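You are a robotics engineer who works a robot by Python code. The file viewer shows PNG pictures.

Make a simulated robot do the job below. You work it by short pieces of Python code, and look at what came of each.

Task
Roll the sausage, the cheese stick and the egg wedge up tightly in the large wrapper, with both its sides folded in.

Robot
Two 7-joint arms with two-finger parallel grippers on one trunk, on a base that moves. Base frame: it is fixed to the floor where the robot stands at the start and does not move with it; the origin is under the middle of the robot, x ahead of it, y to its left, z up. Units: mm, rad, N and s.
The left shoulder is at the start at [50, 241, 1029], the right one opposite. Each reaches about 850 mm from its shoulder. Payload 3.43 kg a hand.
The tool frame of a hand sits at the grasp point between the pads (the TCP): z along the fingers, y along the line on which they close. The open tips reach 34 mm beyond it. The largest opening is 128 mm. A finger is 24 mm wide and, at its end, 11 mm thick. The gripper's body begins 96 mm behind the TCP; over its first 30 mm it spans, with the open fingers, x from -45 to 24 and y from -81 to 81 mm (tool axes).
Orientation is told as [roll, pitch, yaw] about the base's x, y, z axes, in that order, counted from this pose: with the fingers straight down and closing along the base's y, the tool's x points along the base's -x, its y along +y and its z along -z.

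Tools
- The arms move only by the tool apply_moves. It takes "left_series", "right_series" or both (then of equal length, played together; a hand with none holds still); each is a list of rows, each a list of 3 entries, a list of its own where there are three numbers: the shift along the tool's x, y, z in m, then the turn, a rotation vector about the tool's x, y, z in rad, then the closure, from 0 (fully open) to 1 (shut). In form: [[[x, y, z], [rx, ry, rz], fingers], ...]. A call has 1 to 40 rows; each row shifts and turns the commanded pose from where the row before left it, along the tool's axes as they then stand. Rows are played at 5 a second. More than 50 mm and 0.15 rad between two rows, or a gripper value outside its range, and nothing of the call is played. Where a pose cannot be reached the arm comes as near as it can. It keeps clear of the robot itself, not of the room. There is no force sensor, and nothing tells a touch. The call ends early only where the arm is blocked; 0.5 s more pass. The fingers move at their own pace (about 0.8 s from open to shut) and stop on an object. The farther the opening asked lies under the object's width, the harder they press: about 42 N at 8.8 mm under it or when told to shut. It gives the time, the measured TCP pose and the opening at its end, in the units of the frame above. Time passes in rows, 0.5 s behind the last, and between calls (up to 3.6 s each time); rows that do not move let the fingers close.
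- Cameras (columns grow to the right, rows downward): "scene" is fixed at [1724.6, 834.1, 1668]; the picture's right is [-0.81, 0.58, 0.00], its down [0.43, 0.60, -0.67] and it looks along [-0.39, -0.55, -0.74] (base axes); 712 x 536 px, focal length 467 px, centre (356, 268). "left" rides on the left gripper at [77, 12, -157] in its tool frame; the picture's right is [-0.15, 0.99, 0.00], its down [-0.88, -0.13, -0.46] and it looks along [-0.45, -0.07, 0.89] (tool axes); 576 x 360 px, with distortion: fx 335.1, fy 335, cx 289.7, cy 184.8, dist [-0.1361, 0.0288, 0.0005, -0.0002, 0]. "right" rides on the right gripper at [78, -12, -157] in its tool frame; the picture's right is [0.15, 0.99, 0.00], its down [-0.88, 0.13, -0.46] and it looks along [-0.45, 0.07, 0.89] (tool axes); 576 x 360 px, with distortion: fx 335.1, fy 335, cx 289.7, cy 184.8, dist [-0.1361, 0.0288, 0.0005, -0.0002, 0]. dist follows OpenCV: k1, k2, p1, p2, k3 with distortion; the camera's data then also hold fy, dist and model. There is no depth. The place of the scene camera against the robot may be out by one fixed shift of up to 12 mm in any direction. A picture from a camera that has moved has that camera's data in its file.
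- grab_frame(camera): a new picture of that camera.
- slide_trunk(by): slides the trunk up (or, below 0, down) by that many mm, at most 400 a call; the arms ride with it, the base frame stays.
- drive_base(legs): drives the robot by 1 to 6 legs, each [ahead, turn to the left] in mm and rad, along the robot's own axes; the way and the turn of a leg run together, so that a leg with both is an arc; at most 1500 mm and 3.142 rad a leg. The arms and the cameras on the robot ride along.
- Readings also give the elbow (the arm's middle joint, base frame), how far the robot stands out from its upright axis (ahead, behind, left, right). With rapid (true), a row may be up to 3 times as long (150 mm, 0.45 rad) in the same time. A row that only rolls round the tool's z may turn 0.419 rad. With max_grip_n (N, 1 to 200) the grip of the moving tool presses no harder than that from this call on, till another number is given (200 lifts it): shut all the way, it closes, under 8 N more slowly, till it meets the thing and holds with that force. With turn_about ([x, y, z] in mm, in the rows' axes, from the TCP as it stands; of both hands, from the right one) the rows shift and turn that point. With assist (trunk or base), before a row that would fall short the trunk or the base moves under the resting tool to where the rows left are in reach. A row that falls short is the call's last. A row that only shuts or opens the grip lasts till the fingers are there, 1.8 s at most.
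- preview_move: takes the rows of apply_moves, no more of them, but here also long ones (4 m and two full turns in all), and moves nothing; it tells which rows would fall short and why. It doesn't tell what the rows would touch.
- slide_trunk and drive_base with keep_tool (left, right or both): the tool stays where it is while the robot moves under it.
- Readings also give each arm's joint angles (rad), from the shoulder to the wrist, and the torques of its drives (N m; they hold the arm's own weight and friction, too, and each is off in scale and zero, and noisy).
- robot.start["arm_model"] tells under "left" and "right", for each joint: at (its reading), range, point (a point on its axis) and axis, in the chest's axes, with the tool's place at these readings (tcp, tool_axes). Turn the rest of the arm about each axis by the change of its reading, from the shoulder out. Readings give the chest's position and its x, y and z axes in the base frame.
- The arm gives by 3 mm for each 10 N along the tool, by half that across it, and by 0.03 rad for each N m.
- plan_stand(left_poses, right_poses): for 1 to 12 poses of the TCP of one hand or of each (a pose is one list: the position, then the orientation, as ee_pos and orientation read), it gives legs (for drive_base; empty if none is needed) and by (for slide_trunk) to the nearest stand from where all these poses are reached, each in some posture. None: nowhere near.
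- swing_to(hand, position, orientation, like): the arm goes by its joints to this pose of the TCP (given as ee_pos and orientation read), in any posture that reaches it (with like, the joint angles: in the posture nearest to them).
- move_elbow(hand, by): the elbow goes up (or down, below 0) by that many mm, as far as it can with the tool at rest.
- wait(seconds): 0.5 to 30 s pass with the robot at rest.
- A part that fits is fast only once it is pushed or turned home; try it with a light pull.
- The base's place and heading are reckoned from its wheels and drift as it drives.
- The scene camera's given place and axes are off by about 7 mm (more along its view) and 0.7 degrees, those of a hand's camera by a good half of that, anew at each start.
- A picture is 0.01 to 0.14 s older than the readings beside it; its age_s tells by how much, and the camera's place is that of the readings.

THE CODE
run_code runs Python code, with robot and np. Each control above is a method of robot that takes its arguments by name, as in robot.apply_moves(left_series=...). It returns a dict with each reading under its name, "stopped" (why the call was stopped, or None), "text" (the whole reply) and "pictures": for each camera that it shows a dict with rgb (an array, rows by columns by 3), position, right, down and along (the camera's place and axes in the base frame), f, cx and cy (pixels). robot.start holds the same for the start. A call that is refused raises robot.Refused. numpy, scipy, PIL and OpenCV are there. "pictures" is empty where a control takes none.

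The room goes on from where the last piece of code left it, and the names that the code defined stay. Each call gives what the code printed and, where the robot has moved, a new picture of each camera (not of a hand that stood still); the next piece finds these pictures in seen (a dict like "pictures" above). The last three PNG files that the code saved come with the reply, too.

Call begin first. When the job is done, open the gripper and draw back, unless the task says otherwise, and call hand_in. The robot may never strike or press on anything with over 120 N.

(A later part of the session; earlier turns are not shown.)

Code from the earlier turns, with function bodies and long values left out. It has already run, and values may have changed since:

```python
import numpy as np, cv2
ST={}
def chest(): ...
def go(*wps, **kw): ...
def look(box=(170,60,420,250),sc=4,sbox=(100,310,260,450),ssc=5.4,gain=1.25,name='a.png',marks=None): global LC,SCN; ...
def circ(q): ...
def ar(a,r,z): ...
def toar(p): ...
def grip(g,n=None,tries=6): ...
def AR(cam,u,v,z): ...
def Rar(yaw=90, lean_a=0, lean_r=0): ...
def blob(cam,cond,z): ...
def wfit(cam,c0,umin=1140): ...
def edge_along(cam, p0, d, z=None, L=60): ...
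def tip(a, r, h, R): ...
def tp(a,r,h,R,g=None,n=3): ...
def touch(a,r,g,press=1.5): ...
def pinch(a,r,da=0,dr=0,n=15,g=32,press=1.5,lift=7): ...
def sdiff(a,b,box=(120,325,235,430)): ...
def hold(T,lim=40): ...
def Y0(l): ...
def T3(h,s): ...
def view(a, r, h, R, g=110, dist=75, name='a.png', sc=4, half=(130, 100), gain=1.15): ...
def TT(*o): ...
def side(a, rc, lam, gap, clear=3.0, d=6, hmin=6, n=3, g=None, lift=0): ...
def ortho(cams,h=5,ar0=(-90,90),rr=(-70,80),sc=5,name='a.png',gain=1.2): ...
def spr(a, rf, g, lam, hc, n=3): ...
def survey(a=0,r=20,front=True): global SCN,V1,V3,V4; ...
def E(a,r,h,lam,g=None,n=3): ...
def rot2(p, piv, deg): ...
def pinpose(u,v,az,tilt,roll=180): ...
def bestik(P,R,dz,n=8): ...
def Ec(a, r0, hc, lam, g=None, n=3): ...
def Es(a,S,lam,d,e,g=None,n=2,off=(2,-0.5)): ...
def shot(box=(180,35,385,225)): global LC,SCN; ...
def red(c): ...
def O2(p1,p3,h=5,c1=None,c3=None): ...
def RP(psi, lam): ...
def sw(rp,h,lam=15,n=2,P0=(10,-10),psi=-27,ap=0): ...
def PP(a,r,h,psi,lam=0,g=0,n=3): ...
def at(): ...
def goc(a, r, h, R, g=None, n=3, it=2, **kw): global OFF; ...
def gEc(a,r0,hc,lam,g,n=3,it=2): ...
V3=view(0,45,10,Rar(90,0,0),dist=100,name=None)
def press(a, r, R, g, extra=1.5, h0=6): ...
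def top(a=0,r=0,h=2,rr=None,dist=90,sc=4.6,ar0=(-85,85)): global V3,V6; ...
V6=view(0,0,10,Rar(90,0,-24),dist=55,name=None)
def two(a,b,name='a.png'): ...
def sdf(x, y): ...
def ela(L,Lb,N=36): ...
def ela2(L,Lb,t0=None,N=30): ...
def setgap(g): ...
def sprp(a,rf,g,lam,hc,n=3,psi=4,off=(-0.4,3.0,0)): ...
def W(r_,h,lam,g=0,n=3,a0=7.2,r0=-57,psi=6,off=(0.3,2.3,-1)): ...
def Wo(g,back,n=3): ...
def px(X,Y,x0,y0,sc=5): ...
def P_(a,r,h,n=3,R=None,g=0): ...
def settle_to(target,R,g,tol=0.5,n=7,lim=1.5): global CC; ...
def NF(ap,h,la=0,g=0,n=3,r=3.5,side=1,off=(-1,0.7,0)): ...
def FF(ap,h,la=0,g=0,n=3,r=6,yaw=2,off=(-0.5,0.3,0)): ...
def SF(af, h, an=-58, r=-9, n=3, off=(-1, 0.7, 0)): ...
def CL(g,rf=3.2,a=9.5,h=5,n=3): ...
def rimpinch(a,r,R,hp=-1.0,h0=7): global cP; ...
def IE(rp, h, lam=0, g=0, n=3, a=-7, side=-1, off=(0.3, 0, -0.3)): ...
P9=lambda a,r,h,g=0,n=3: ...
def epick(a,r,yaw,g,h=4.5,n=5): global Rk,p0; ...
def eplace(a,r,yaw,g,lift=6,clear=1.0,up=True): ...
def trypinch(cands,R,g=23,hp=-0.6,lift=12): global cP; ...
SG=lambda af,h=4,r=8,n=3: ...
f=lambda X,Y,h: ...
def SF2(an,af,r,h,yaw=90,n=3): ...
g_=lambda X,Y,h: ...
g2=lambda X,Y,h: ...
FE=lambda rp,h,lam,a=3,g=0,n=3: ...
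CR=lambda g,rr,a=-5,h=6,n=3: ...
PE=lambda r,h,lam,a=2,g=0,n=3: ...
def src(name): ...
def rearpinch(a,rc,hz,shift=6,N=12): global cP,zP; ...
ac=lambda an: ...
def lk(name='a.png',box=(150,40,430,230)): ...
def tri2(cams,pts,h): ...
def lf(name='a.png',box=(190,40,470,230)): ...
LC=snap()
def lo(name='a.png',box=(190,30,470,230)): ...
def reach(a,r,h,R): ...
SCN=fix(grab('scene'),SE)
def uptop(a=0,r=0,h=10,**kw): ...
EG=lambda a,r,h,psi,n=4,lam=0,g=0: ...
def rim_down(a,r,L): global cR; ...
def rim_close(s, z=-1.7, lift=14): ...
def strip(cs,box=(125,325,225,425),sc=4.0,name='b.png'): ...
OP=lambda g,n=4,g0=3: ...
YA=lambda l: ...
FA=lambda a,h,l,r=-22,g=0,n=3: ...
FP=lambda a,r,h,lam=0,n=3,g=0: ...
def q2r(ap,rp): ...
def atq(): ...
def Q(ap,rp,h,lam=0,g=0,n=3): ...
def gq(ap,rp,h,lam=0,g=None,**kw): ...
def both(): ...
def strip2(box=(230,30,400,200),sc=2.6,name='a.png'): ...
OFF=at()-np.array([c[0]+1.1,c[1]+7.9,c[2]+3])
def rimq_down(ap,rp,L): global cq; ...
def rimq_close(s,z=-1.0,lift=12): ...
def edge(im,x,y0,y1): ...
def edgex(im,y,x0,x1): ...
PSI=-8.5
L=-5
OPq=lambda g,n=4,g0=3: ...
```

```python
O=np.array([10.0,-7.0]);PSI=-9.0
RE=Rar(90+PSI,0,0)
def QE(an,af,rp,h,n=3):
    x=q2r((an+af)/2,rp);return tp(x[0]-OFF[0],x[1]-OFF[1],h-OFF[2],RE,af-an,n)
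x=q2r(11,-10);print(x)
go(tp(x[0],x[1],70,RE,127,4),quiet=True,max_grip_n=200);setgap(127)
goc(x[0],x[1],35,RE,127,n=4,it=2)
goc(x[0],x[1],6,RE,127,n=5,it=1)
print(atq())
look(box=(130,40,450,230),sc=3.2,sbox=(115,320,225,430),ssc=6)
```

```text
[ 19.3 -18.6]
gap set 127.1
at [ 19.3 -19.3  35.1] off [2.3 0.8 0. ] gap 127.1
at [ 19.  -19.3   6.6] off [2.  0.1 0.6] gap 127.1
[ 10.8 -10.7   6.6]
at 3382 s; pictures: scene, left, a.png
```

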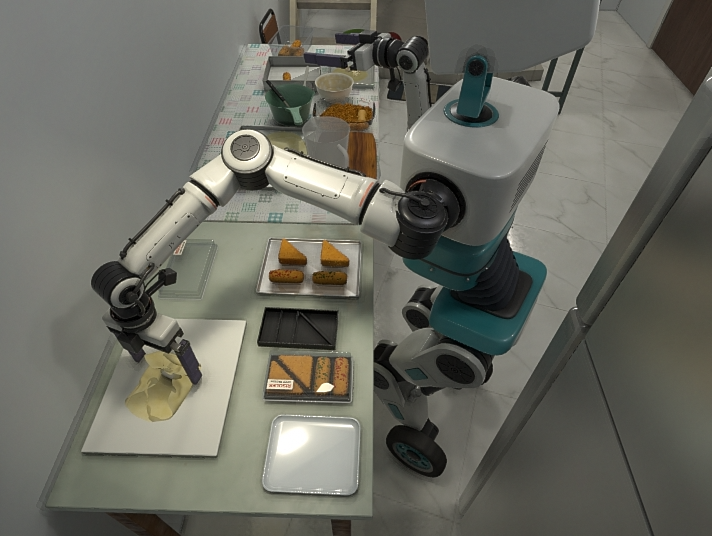

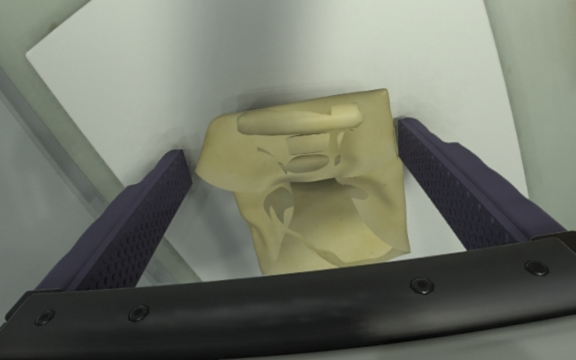

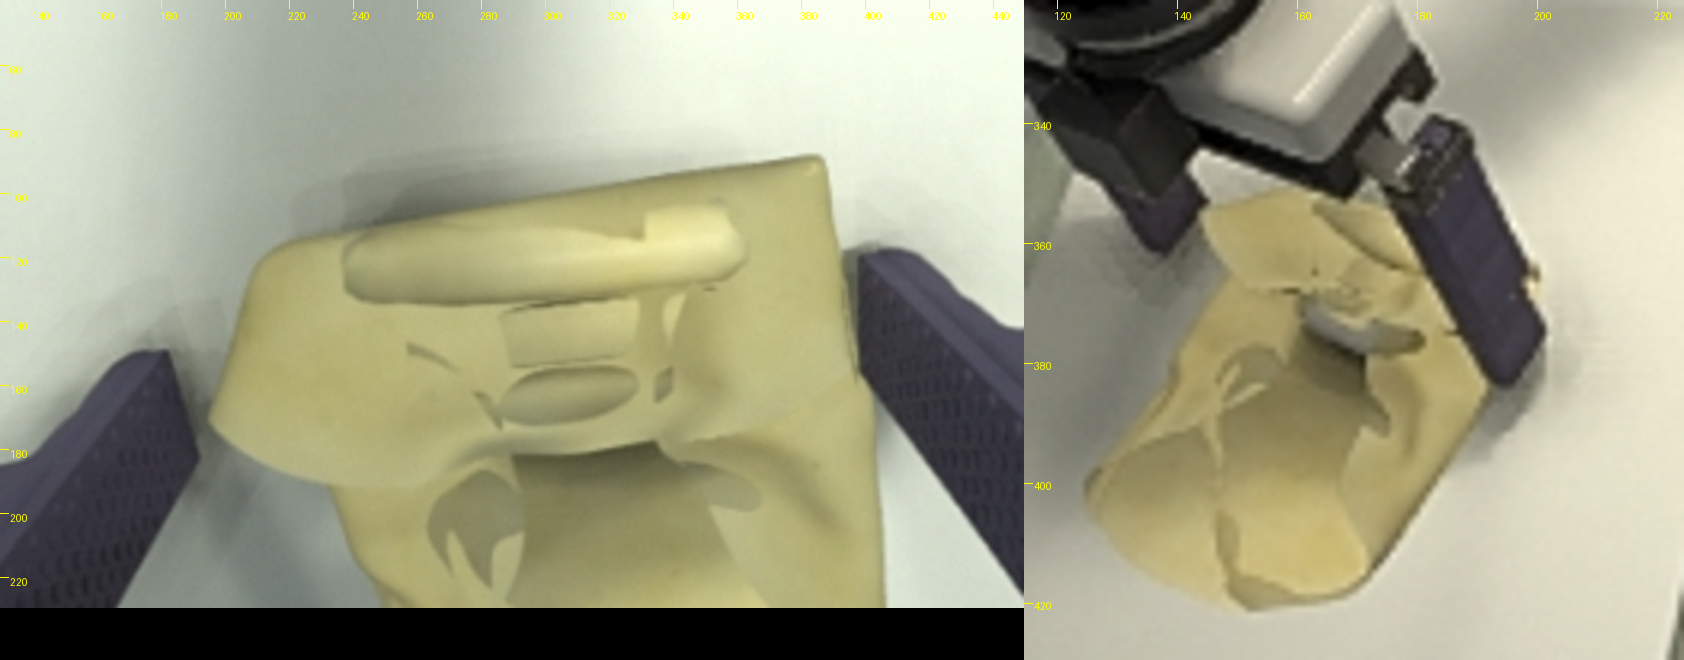

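```python
cs=[];ls=[]
for af in (64,54,48):
    go(QE(-52.5,af,-10,6,4),quiet=True,max_grip_n=20);print(atq(),ST['left_finger_gap']);both()
go(QE(-53,60,-10,6,4),QE(-53,74,-10,6,4),QE(-53,74,-10,6,2),quiet=True,max_grip_n=200);both()
strip(ls,box=(170,60,420,220),sc=1.9,name='a.png');strip(cs,box=(120,330,220,430))
```

```text
[  5.2 -10.3   6.3] 115.8
[ 1.9 -9.8  6.6] 104.9
[-3.  -9.7  7.1] 100.0
at 3389 s; pictures: scene, a.png, b.png
```

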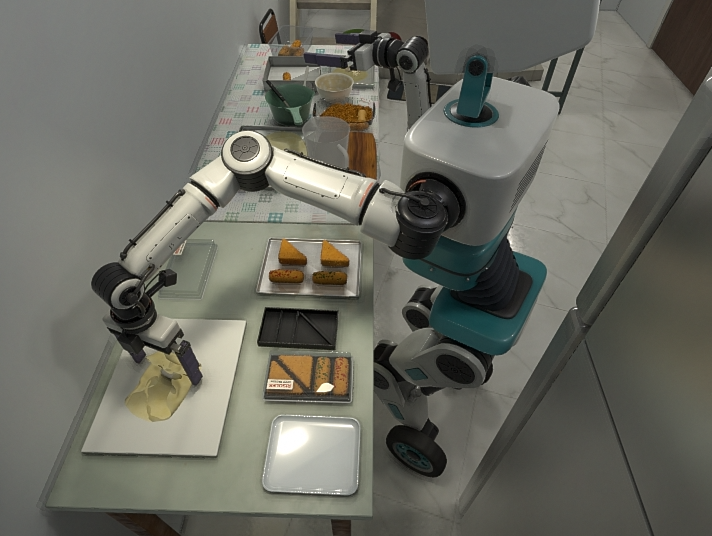

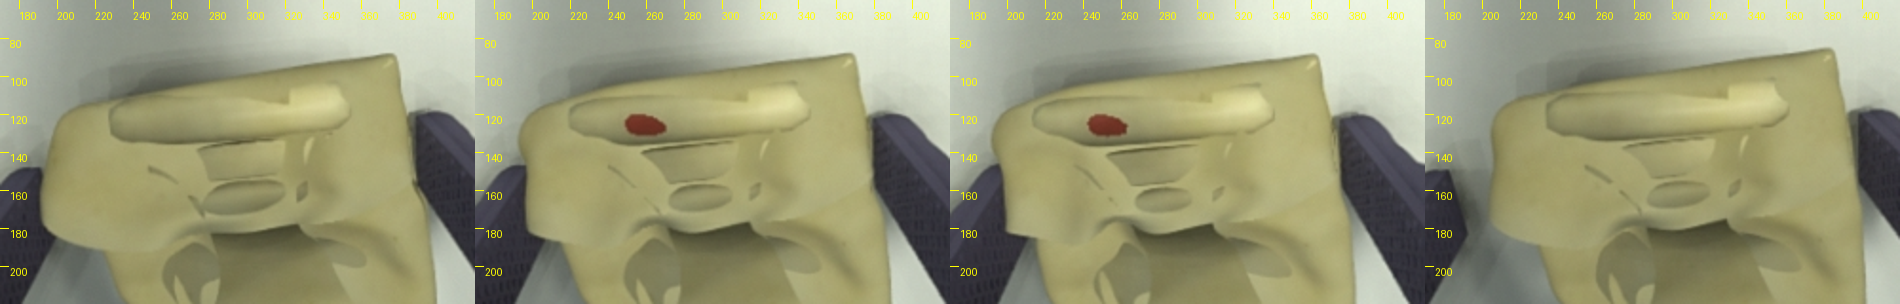

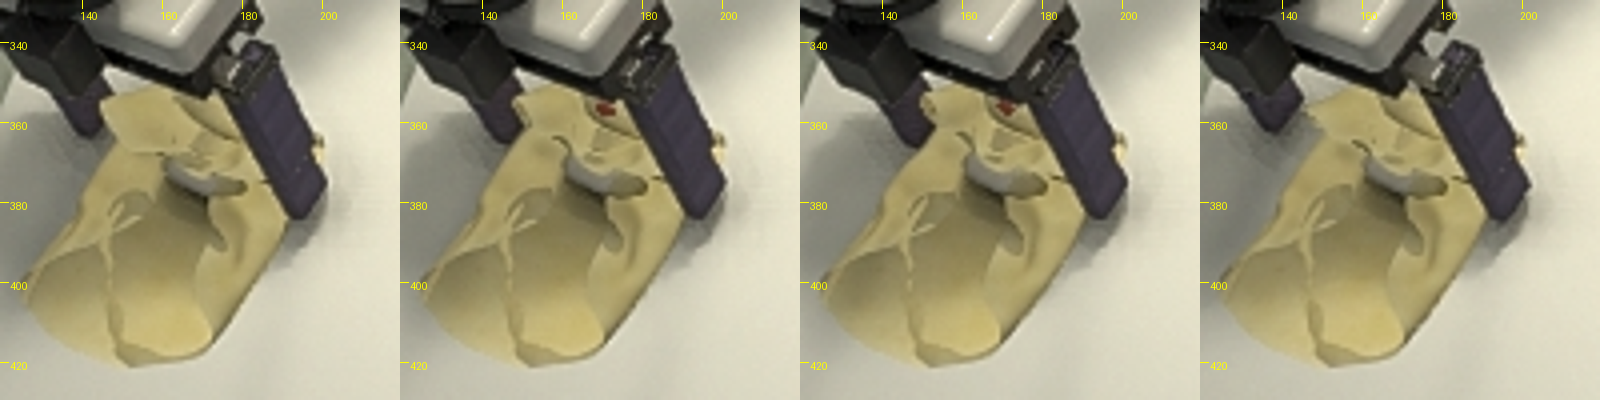

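```python
go(QE(-53,74,-10,50,5),quiet=True)
uptop(10,5,h=12,rr=(-65,100),sc=4.6)
ortho([V3,V6],h=1.5,rr=(50,105),ar0=(-60,85),sc=6,name='b.png')
```

```text
at 3395 s; pictures: scene, left, a.png, b.png
```

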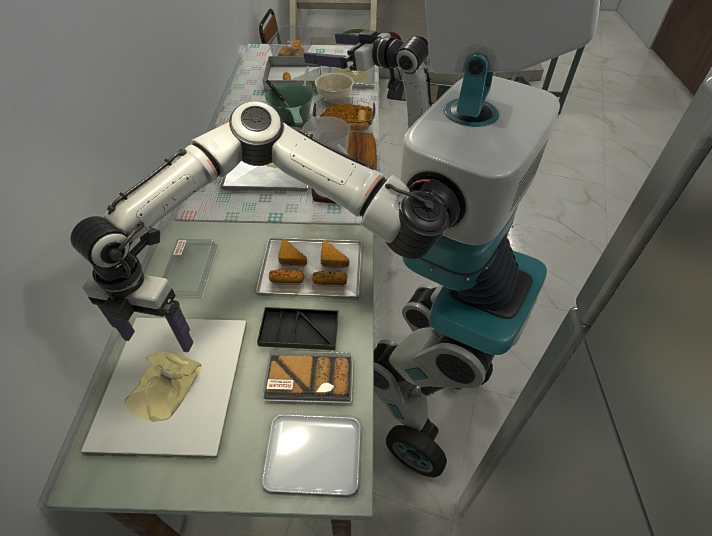

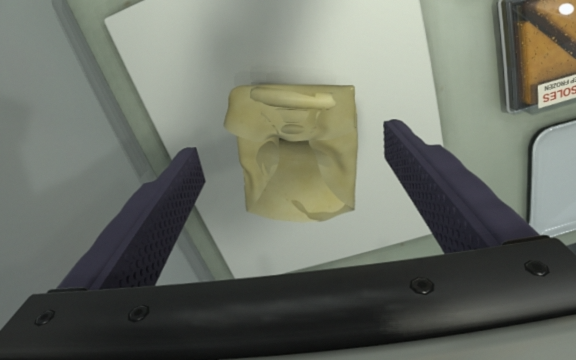

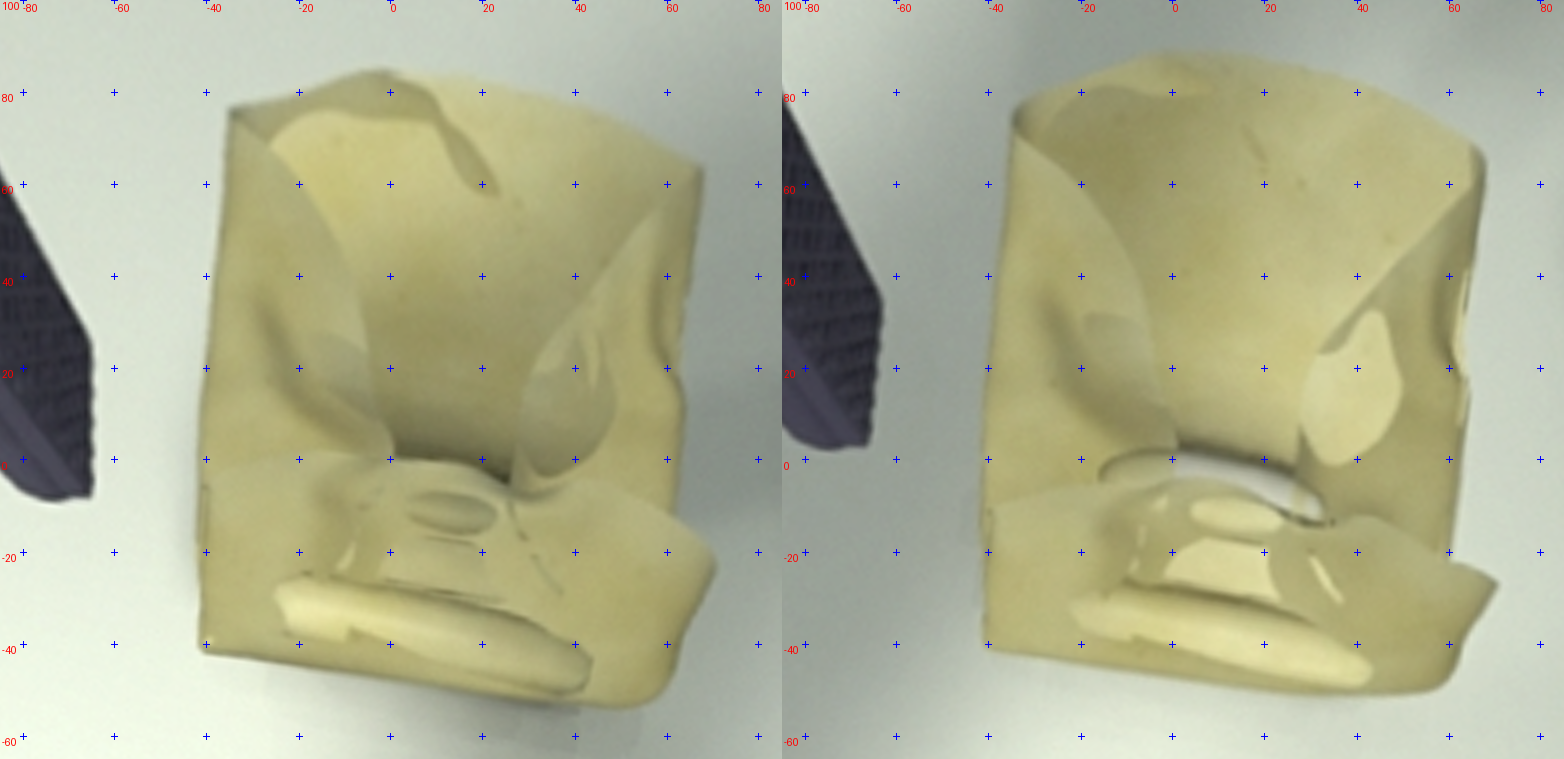

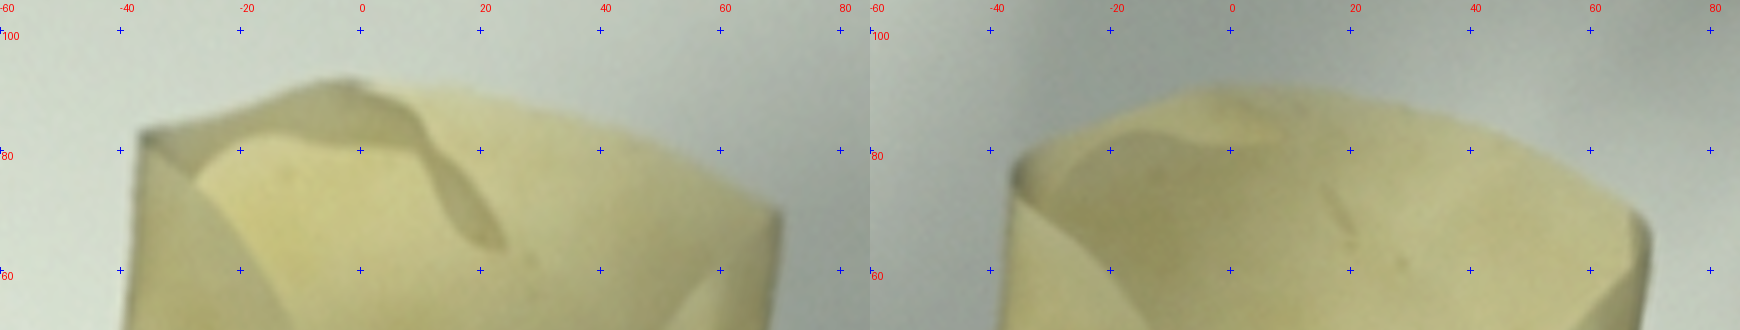

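```python
O=np.array([9.0,-7.5]);PSI=-9.0
x=q2r(-6,94.5);print(x,reach(x[0],x[1],0,RP(PSI,-3)))
go(tp(15,60,95,RP(PSI,0),24,6),quiet=True,astep=0.14,max_grip_n=200)
rimq_down(-6,94.5,-3)
print(ST['left_elbow'])
look(box=(150,40,400,230),sbox=(95,345,205,460),ssc=6.2)
```

```text
[17.86 86.78] every row is in reach
gap set 23.8
at [17.1 88.7 17.5] off [1.2 2.  0.1] gap 23.8
 q [-7.  96.3 17.5]
at [17.  86.3  8. ] off [2.2 1.  1.1] gap 23.8
 q [-6.8 93.9  8. ]
[1559.0, 256.2, 1175.1]
at 3402 s; pictures: scene, left, a.png
```

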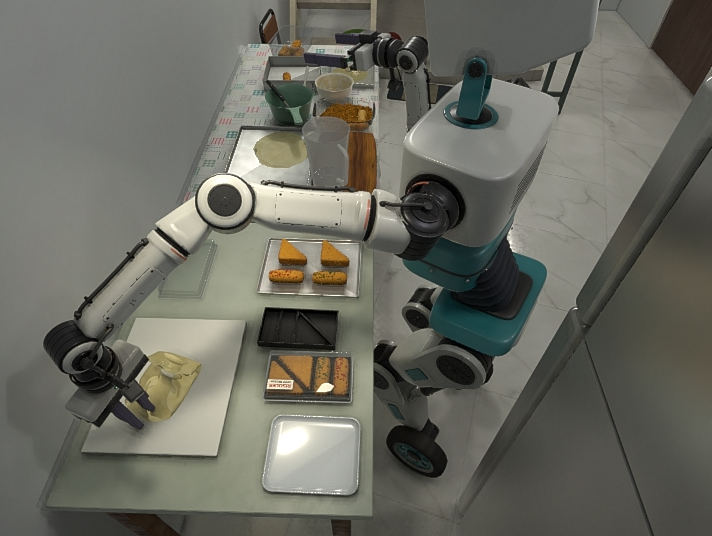

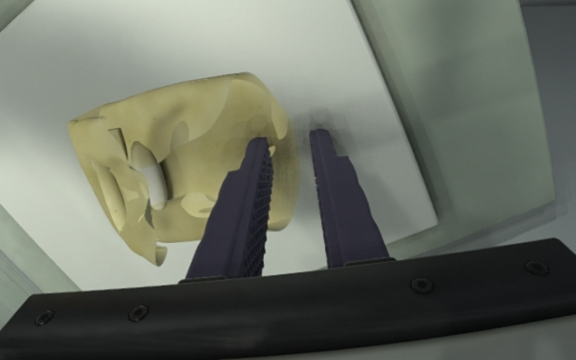

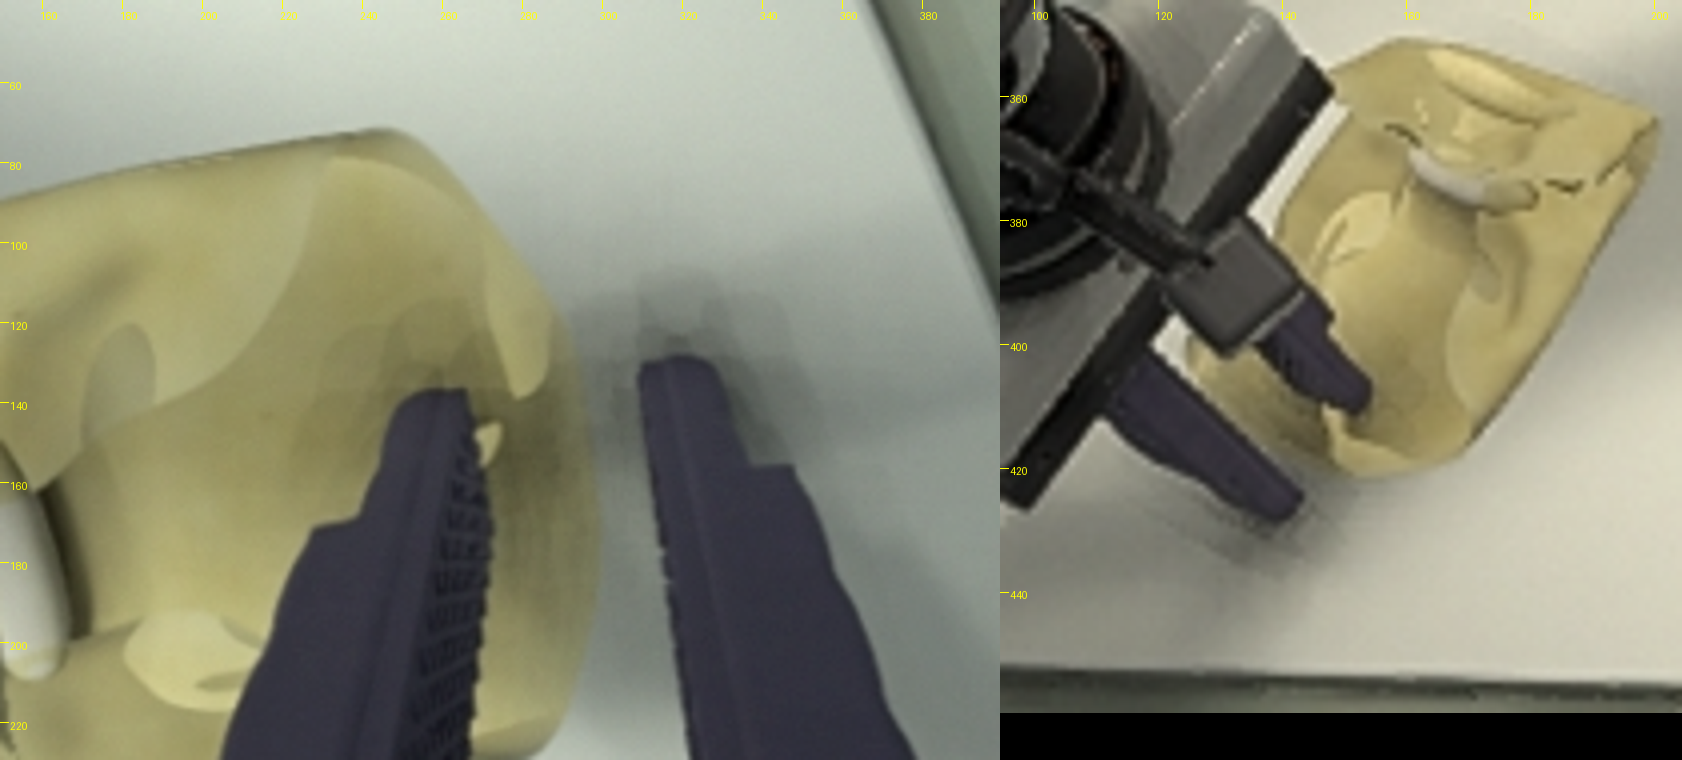

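```python
rimq_close(-1,z=-2.0)
look(box=(130,40,400,250),sc=3.6,sbox=(95,335,205,460),ssc=6)
print(np.round([edge(SCN['rgb'].astype(float),235,312,326),edge(SCN['rgb'].astype(float),205,448,462)],2))
ortho([LC,SCN],h=12,rr=(-70,100),ar0=(-70,85),sc=4.6,name='b.png')
```

```text
down [-5.4 93.7 -0.2]
shut [-5.2 87.9 -0.3] 2.3
up [-6.  83.4 11.2] 2.2
[318.21 453.11]
at 3411 s; pictures: scene, left, a.png, b.png
```

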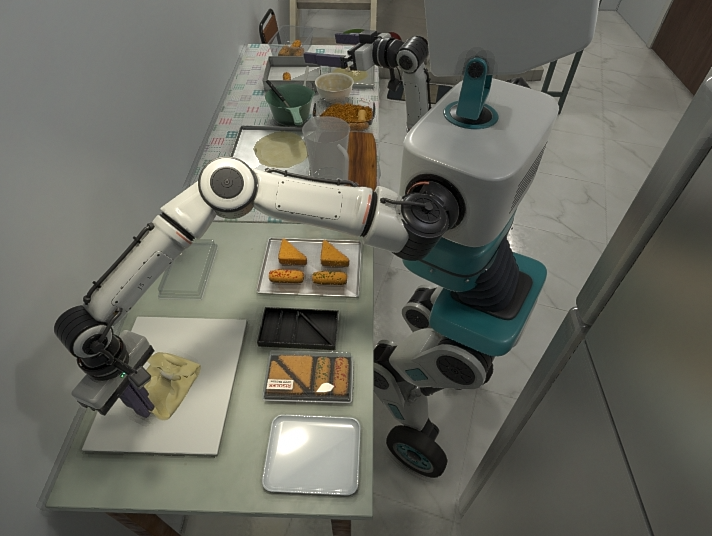

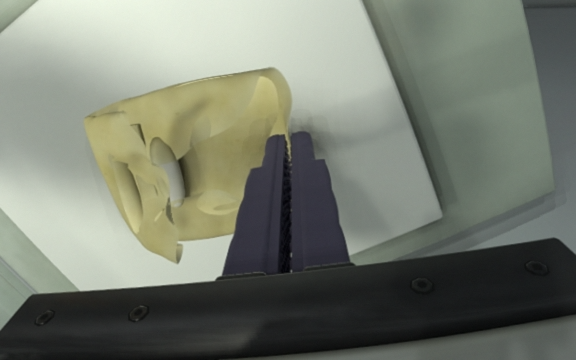

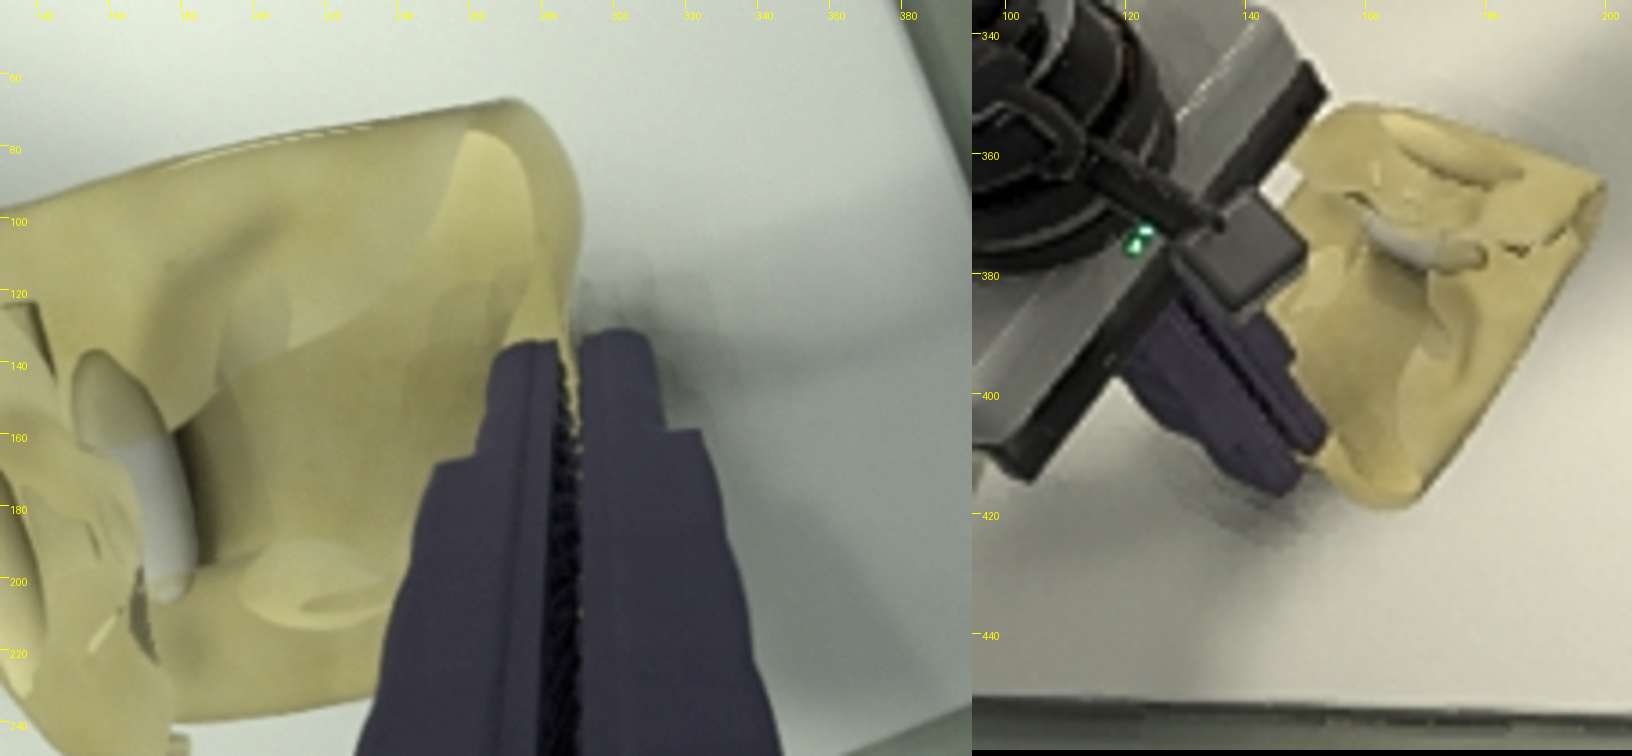

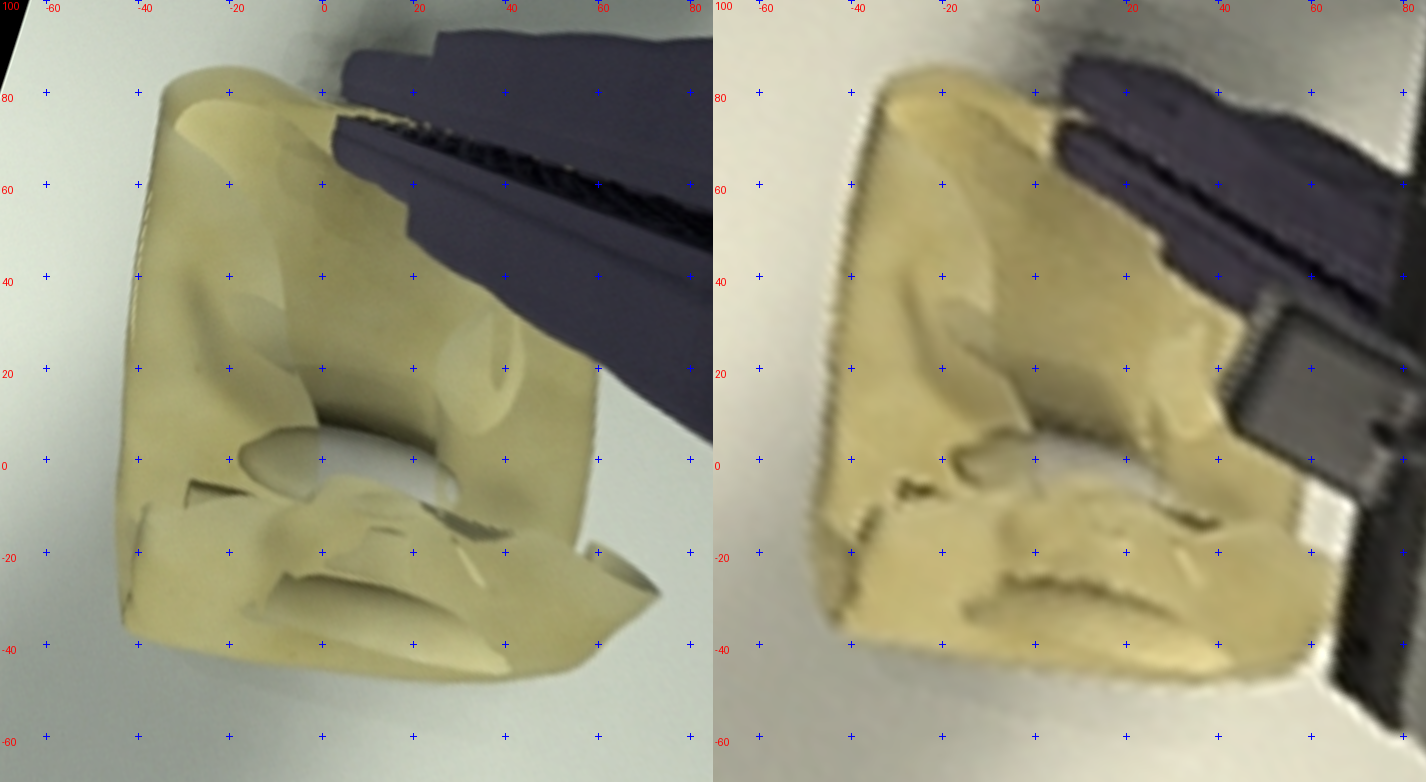

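```python
O=np.array([6.0,-3.5]);PSI=-9.5;print(atq())
from scipy.spatial import ConvexHull
def taut(P,tipp=(2,20)):
    # string from the egg's bottom, round the rear, over the top, to P
    t=np.linspace(0,2*np.pi,72,endpoint=False)
    pts=np.vstack([np.c_[8.5*np.cos(t),7.5+6.5*np.sin(t)],np.c_[-30+10.5*np.cos(t),10+9*np.sin(t)],[tipp],[P]])
    v=list(ConvexHull(pts).vertices);s=v.index(54);L=0;i=s
    while v[i%len(v)]!=len(pts)-1:
        L+=np.linalg.norm(pts[v[(i+1)%len(v)]]-pts[v[i%len(v)]]);i+=1
    return L
for P in [(76,22),(62,47),(44,65),(26,76),(10,80),(-8,79),(-24,72),(-38,61),(-50,44),(-56,28),(-56,16),(-53,7)]:
    print(P,round(taut(P),1),round(taut(P,(0,16)),1))
cs=[];ls=[]
go(Q(-3,76,24,-2),Q(-3,62,48,0),Q(-3,44,66,0),quiet=True);print(atq());both()
go(Q(-2,26,77,2),quiet=True);print(atq());both()
go(Q(-1.5,11,80.5,4),quiet=True);print(atq(),ST['left_finger_gap']);both()
strip(ls,box=(190,20,400,190),sc=2.9,name='a.png');strip(cs,box=(115,320,215,430),sc=5)
```

```text
[-3.1 79.9 11.2]
(76, 22) 78.9 78.9
(62, 47) 77.7 77.7
(44, 65) 79.3 79.3
(26, 76) 82.5 82.5
(10, 80) 84.3 84.3
(-8, 79) 85.2 85.2
(-24, 72) 84.1 84.1
(-38, 61) 83.3 83.0
(-50, 44) 83.3 81.7
(-56, 28) 84.6 81.7
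(-56, 16) 84.2 80.7
(-53, 7) 84.2 80.8
[-2.7 44.  64.8]
[-2.7 26.8 76.2]
[-3.  12.8 80.1] 2.2
at 3416 s; pictures: scene, left, a.png, b.png
```

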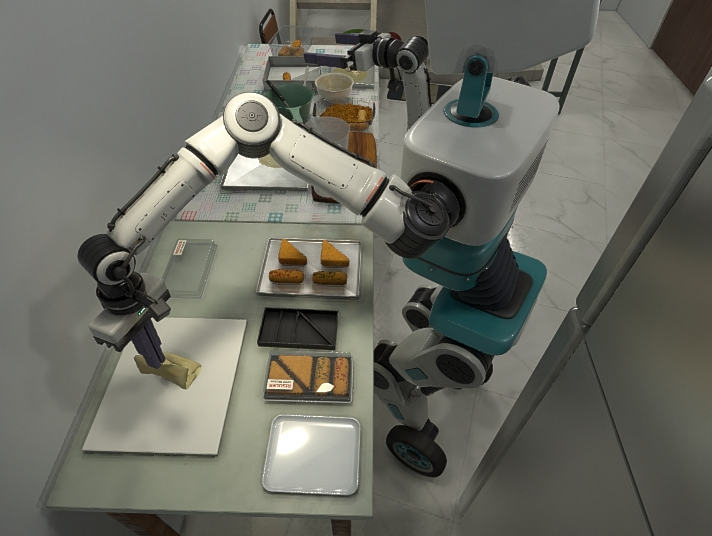

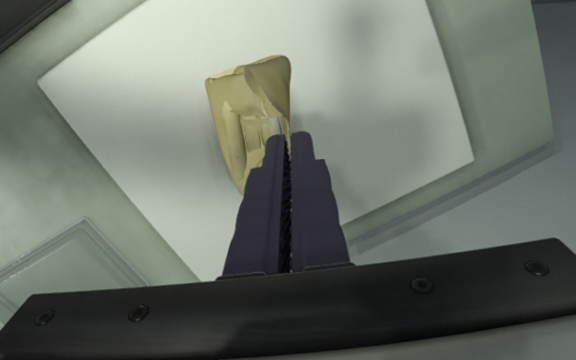

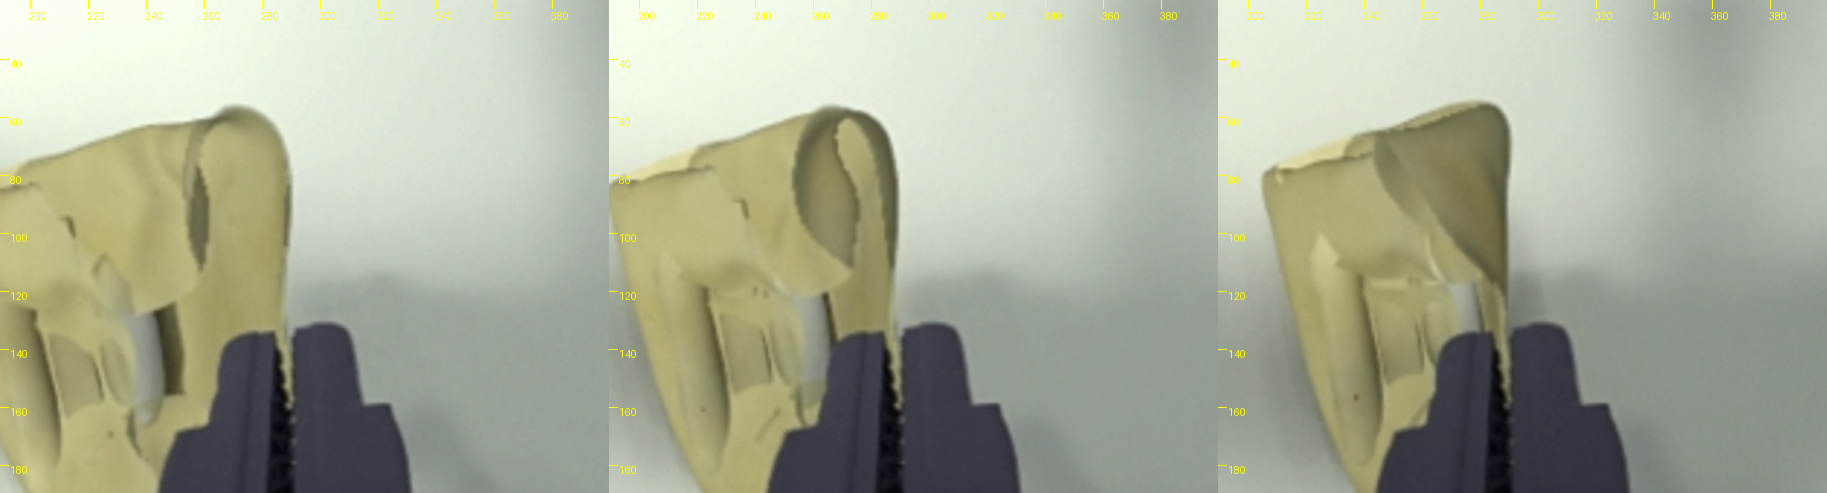

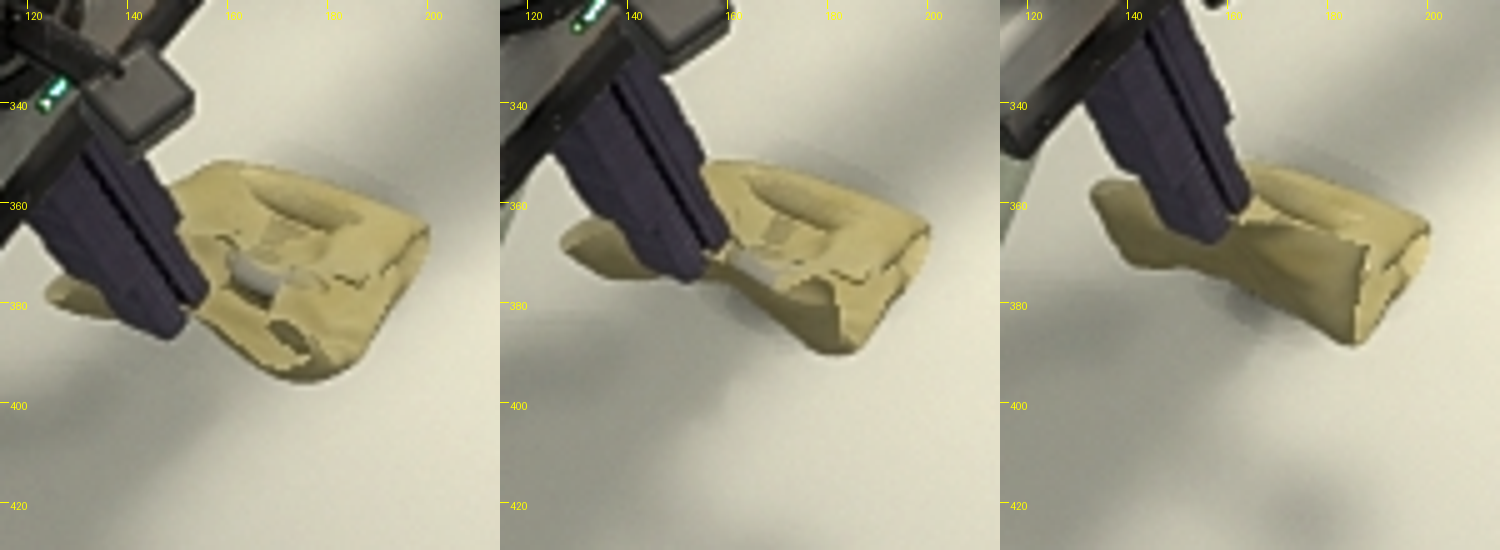

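```python
cs=[];ls=[]
for r_,h_ in [(9,84),(7,87),(5,90)]:
    go(Q(-1,r_,h_,4),quiet=True);print(atq(),ST['left_finger_gap']);both()
strip(ls,box=(200,40,330,200),sc=4.6,name='a.png');strip(cs,box=(125,320,215,410),sc=6.5)
```

```text
[-1.6  9.9 83.7] 2.2
[-0.4  8.1 87.3] 2.2
[-1.9  7.  89.7] 2.2
at 3419 s; pictures: scene, left, a.png, b.png
```

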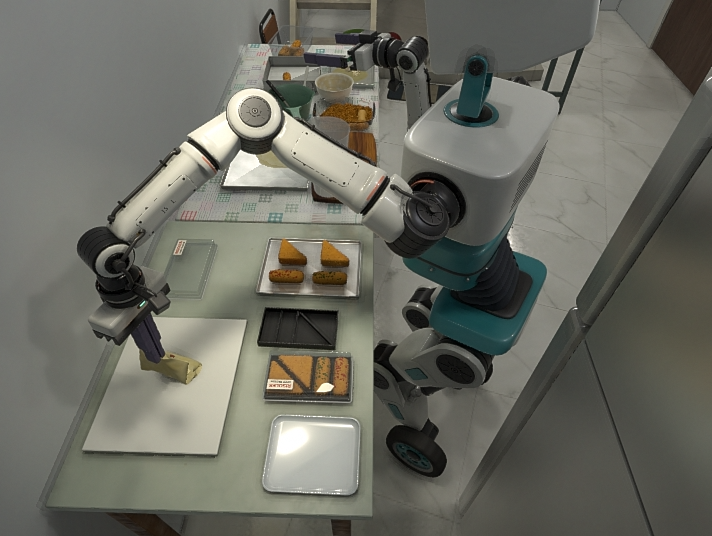

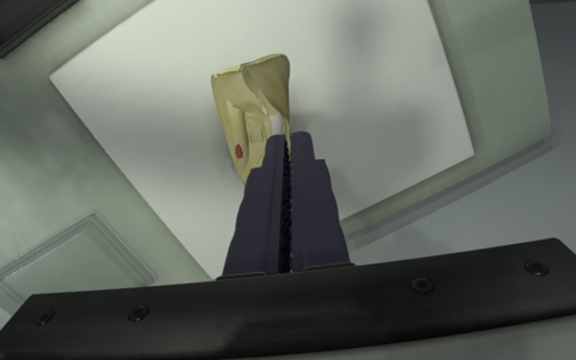

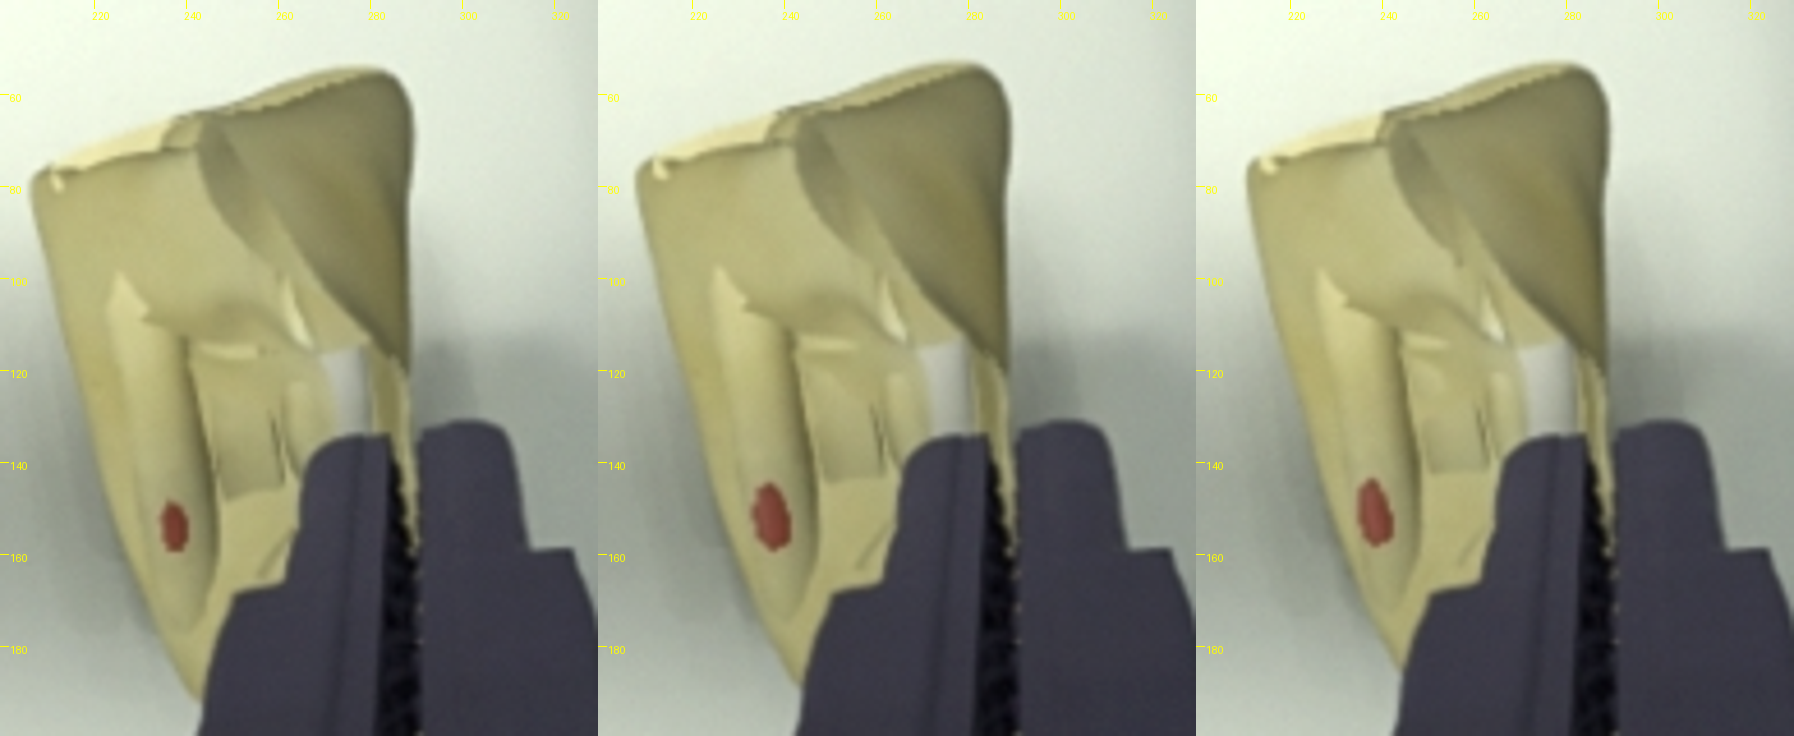

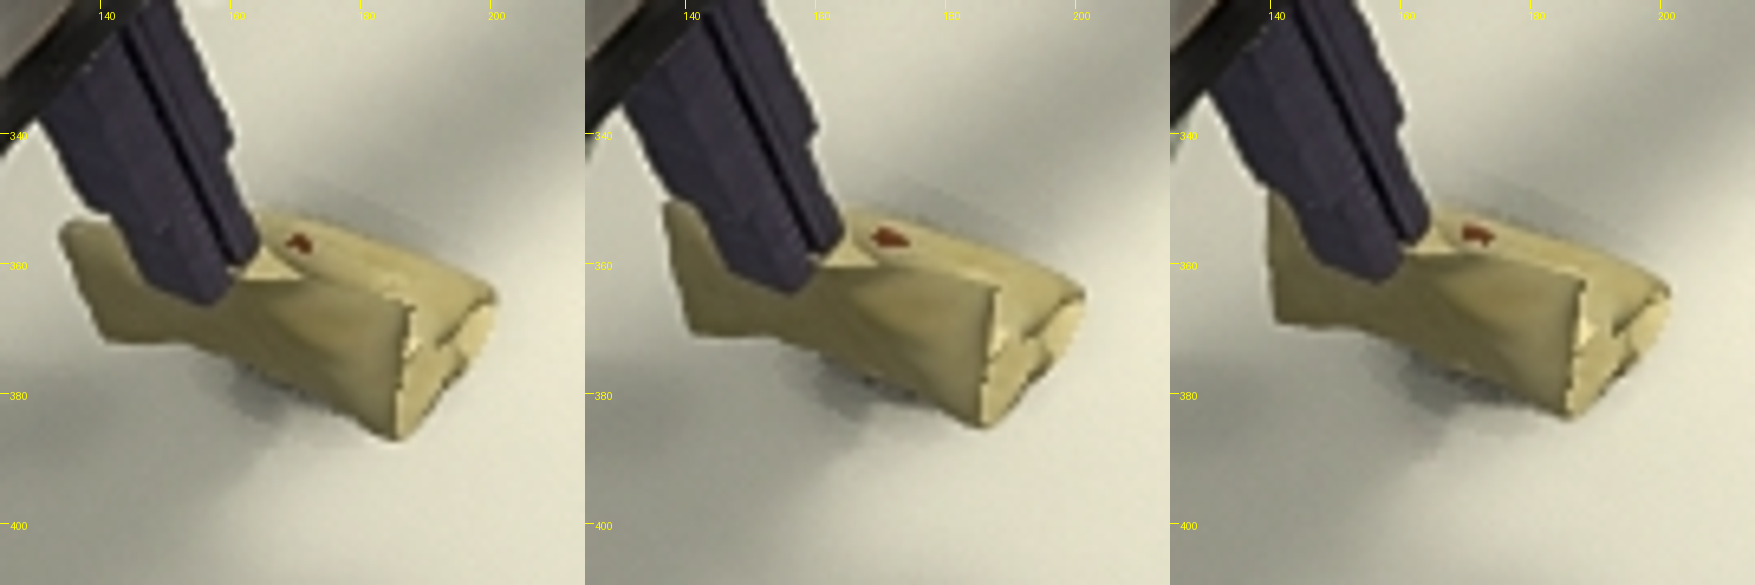

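```python
cs=[];ls=[]
for a_,r_,h_,l_ in [(0,-9,84,6),(1,-25,76,9),(2,-40,64,12),(3,-52,48,15)]:
    go(Q(a_,r_,h_,l_,0,4),quiet=True);print(atq(),ST['left_finger_gap']);both()
strip(ls,box=(220,30,380,210),sc=2.9,name='a.png');strip(cs,box=(130,315,220,405),sc=5)
```

```text
[ 0.4 -7.5 84.4] 2.2
[  1.2 -23.7  75.9] 2.2
[  0.1 -39.2  63.8] 2.2
[  3.3 -51.7  47.1] 2.2
at 3424 s; pictures: scene, left, a.png, b.png
```

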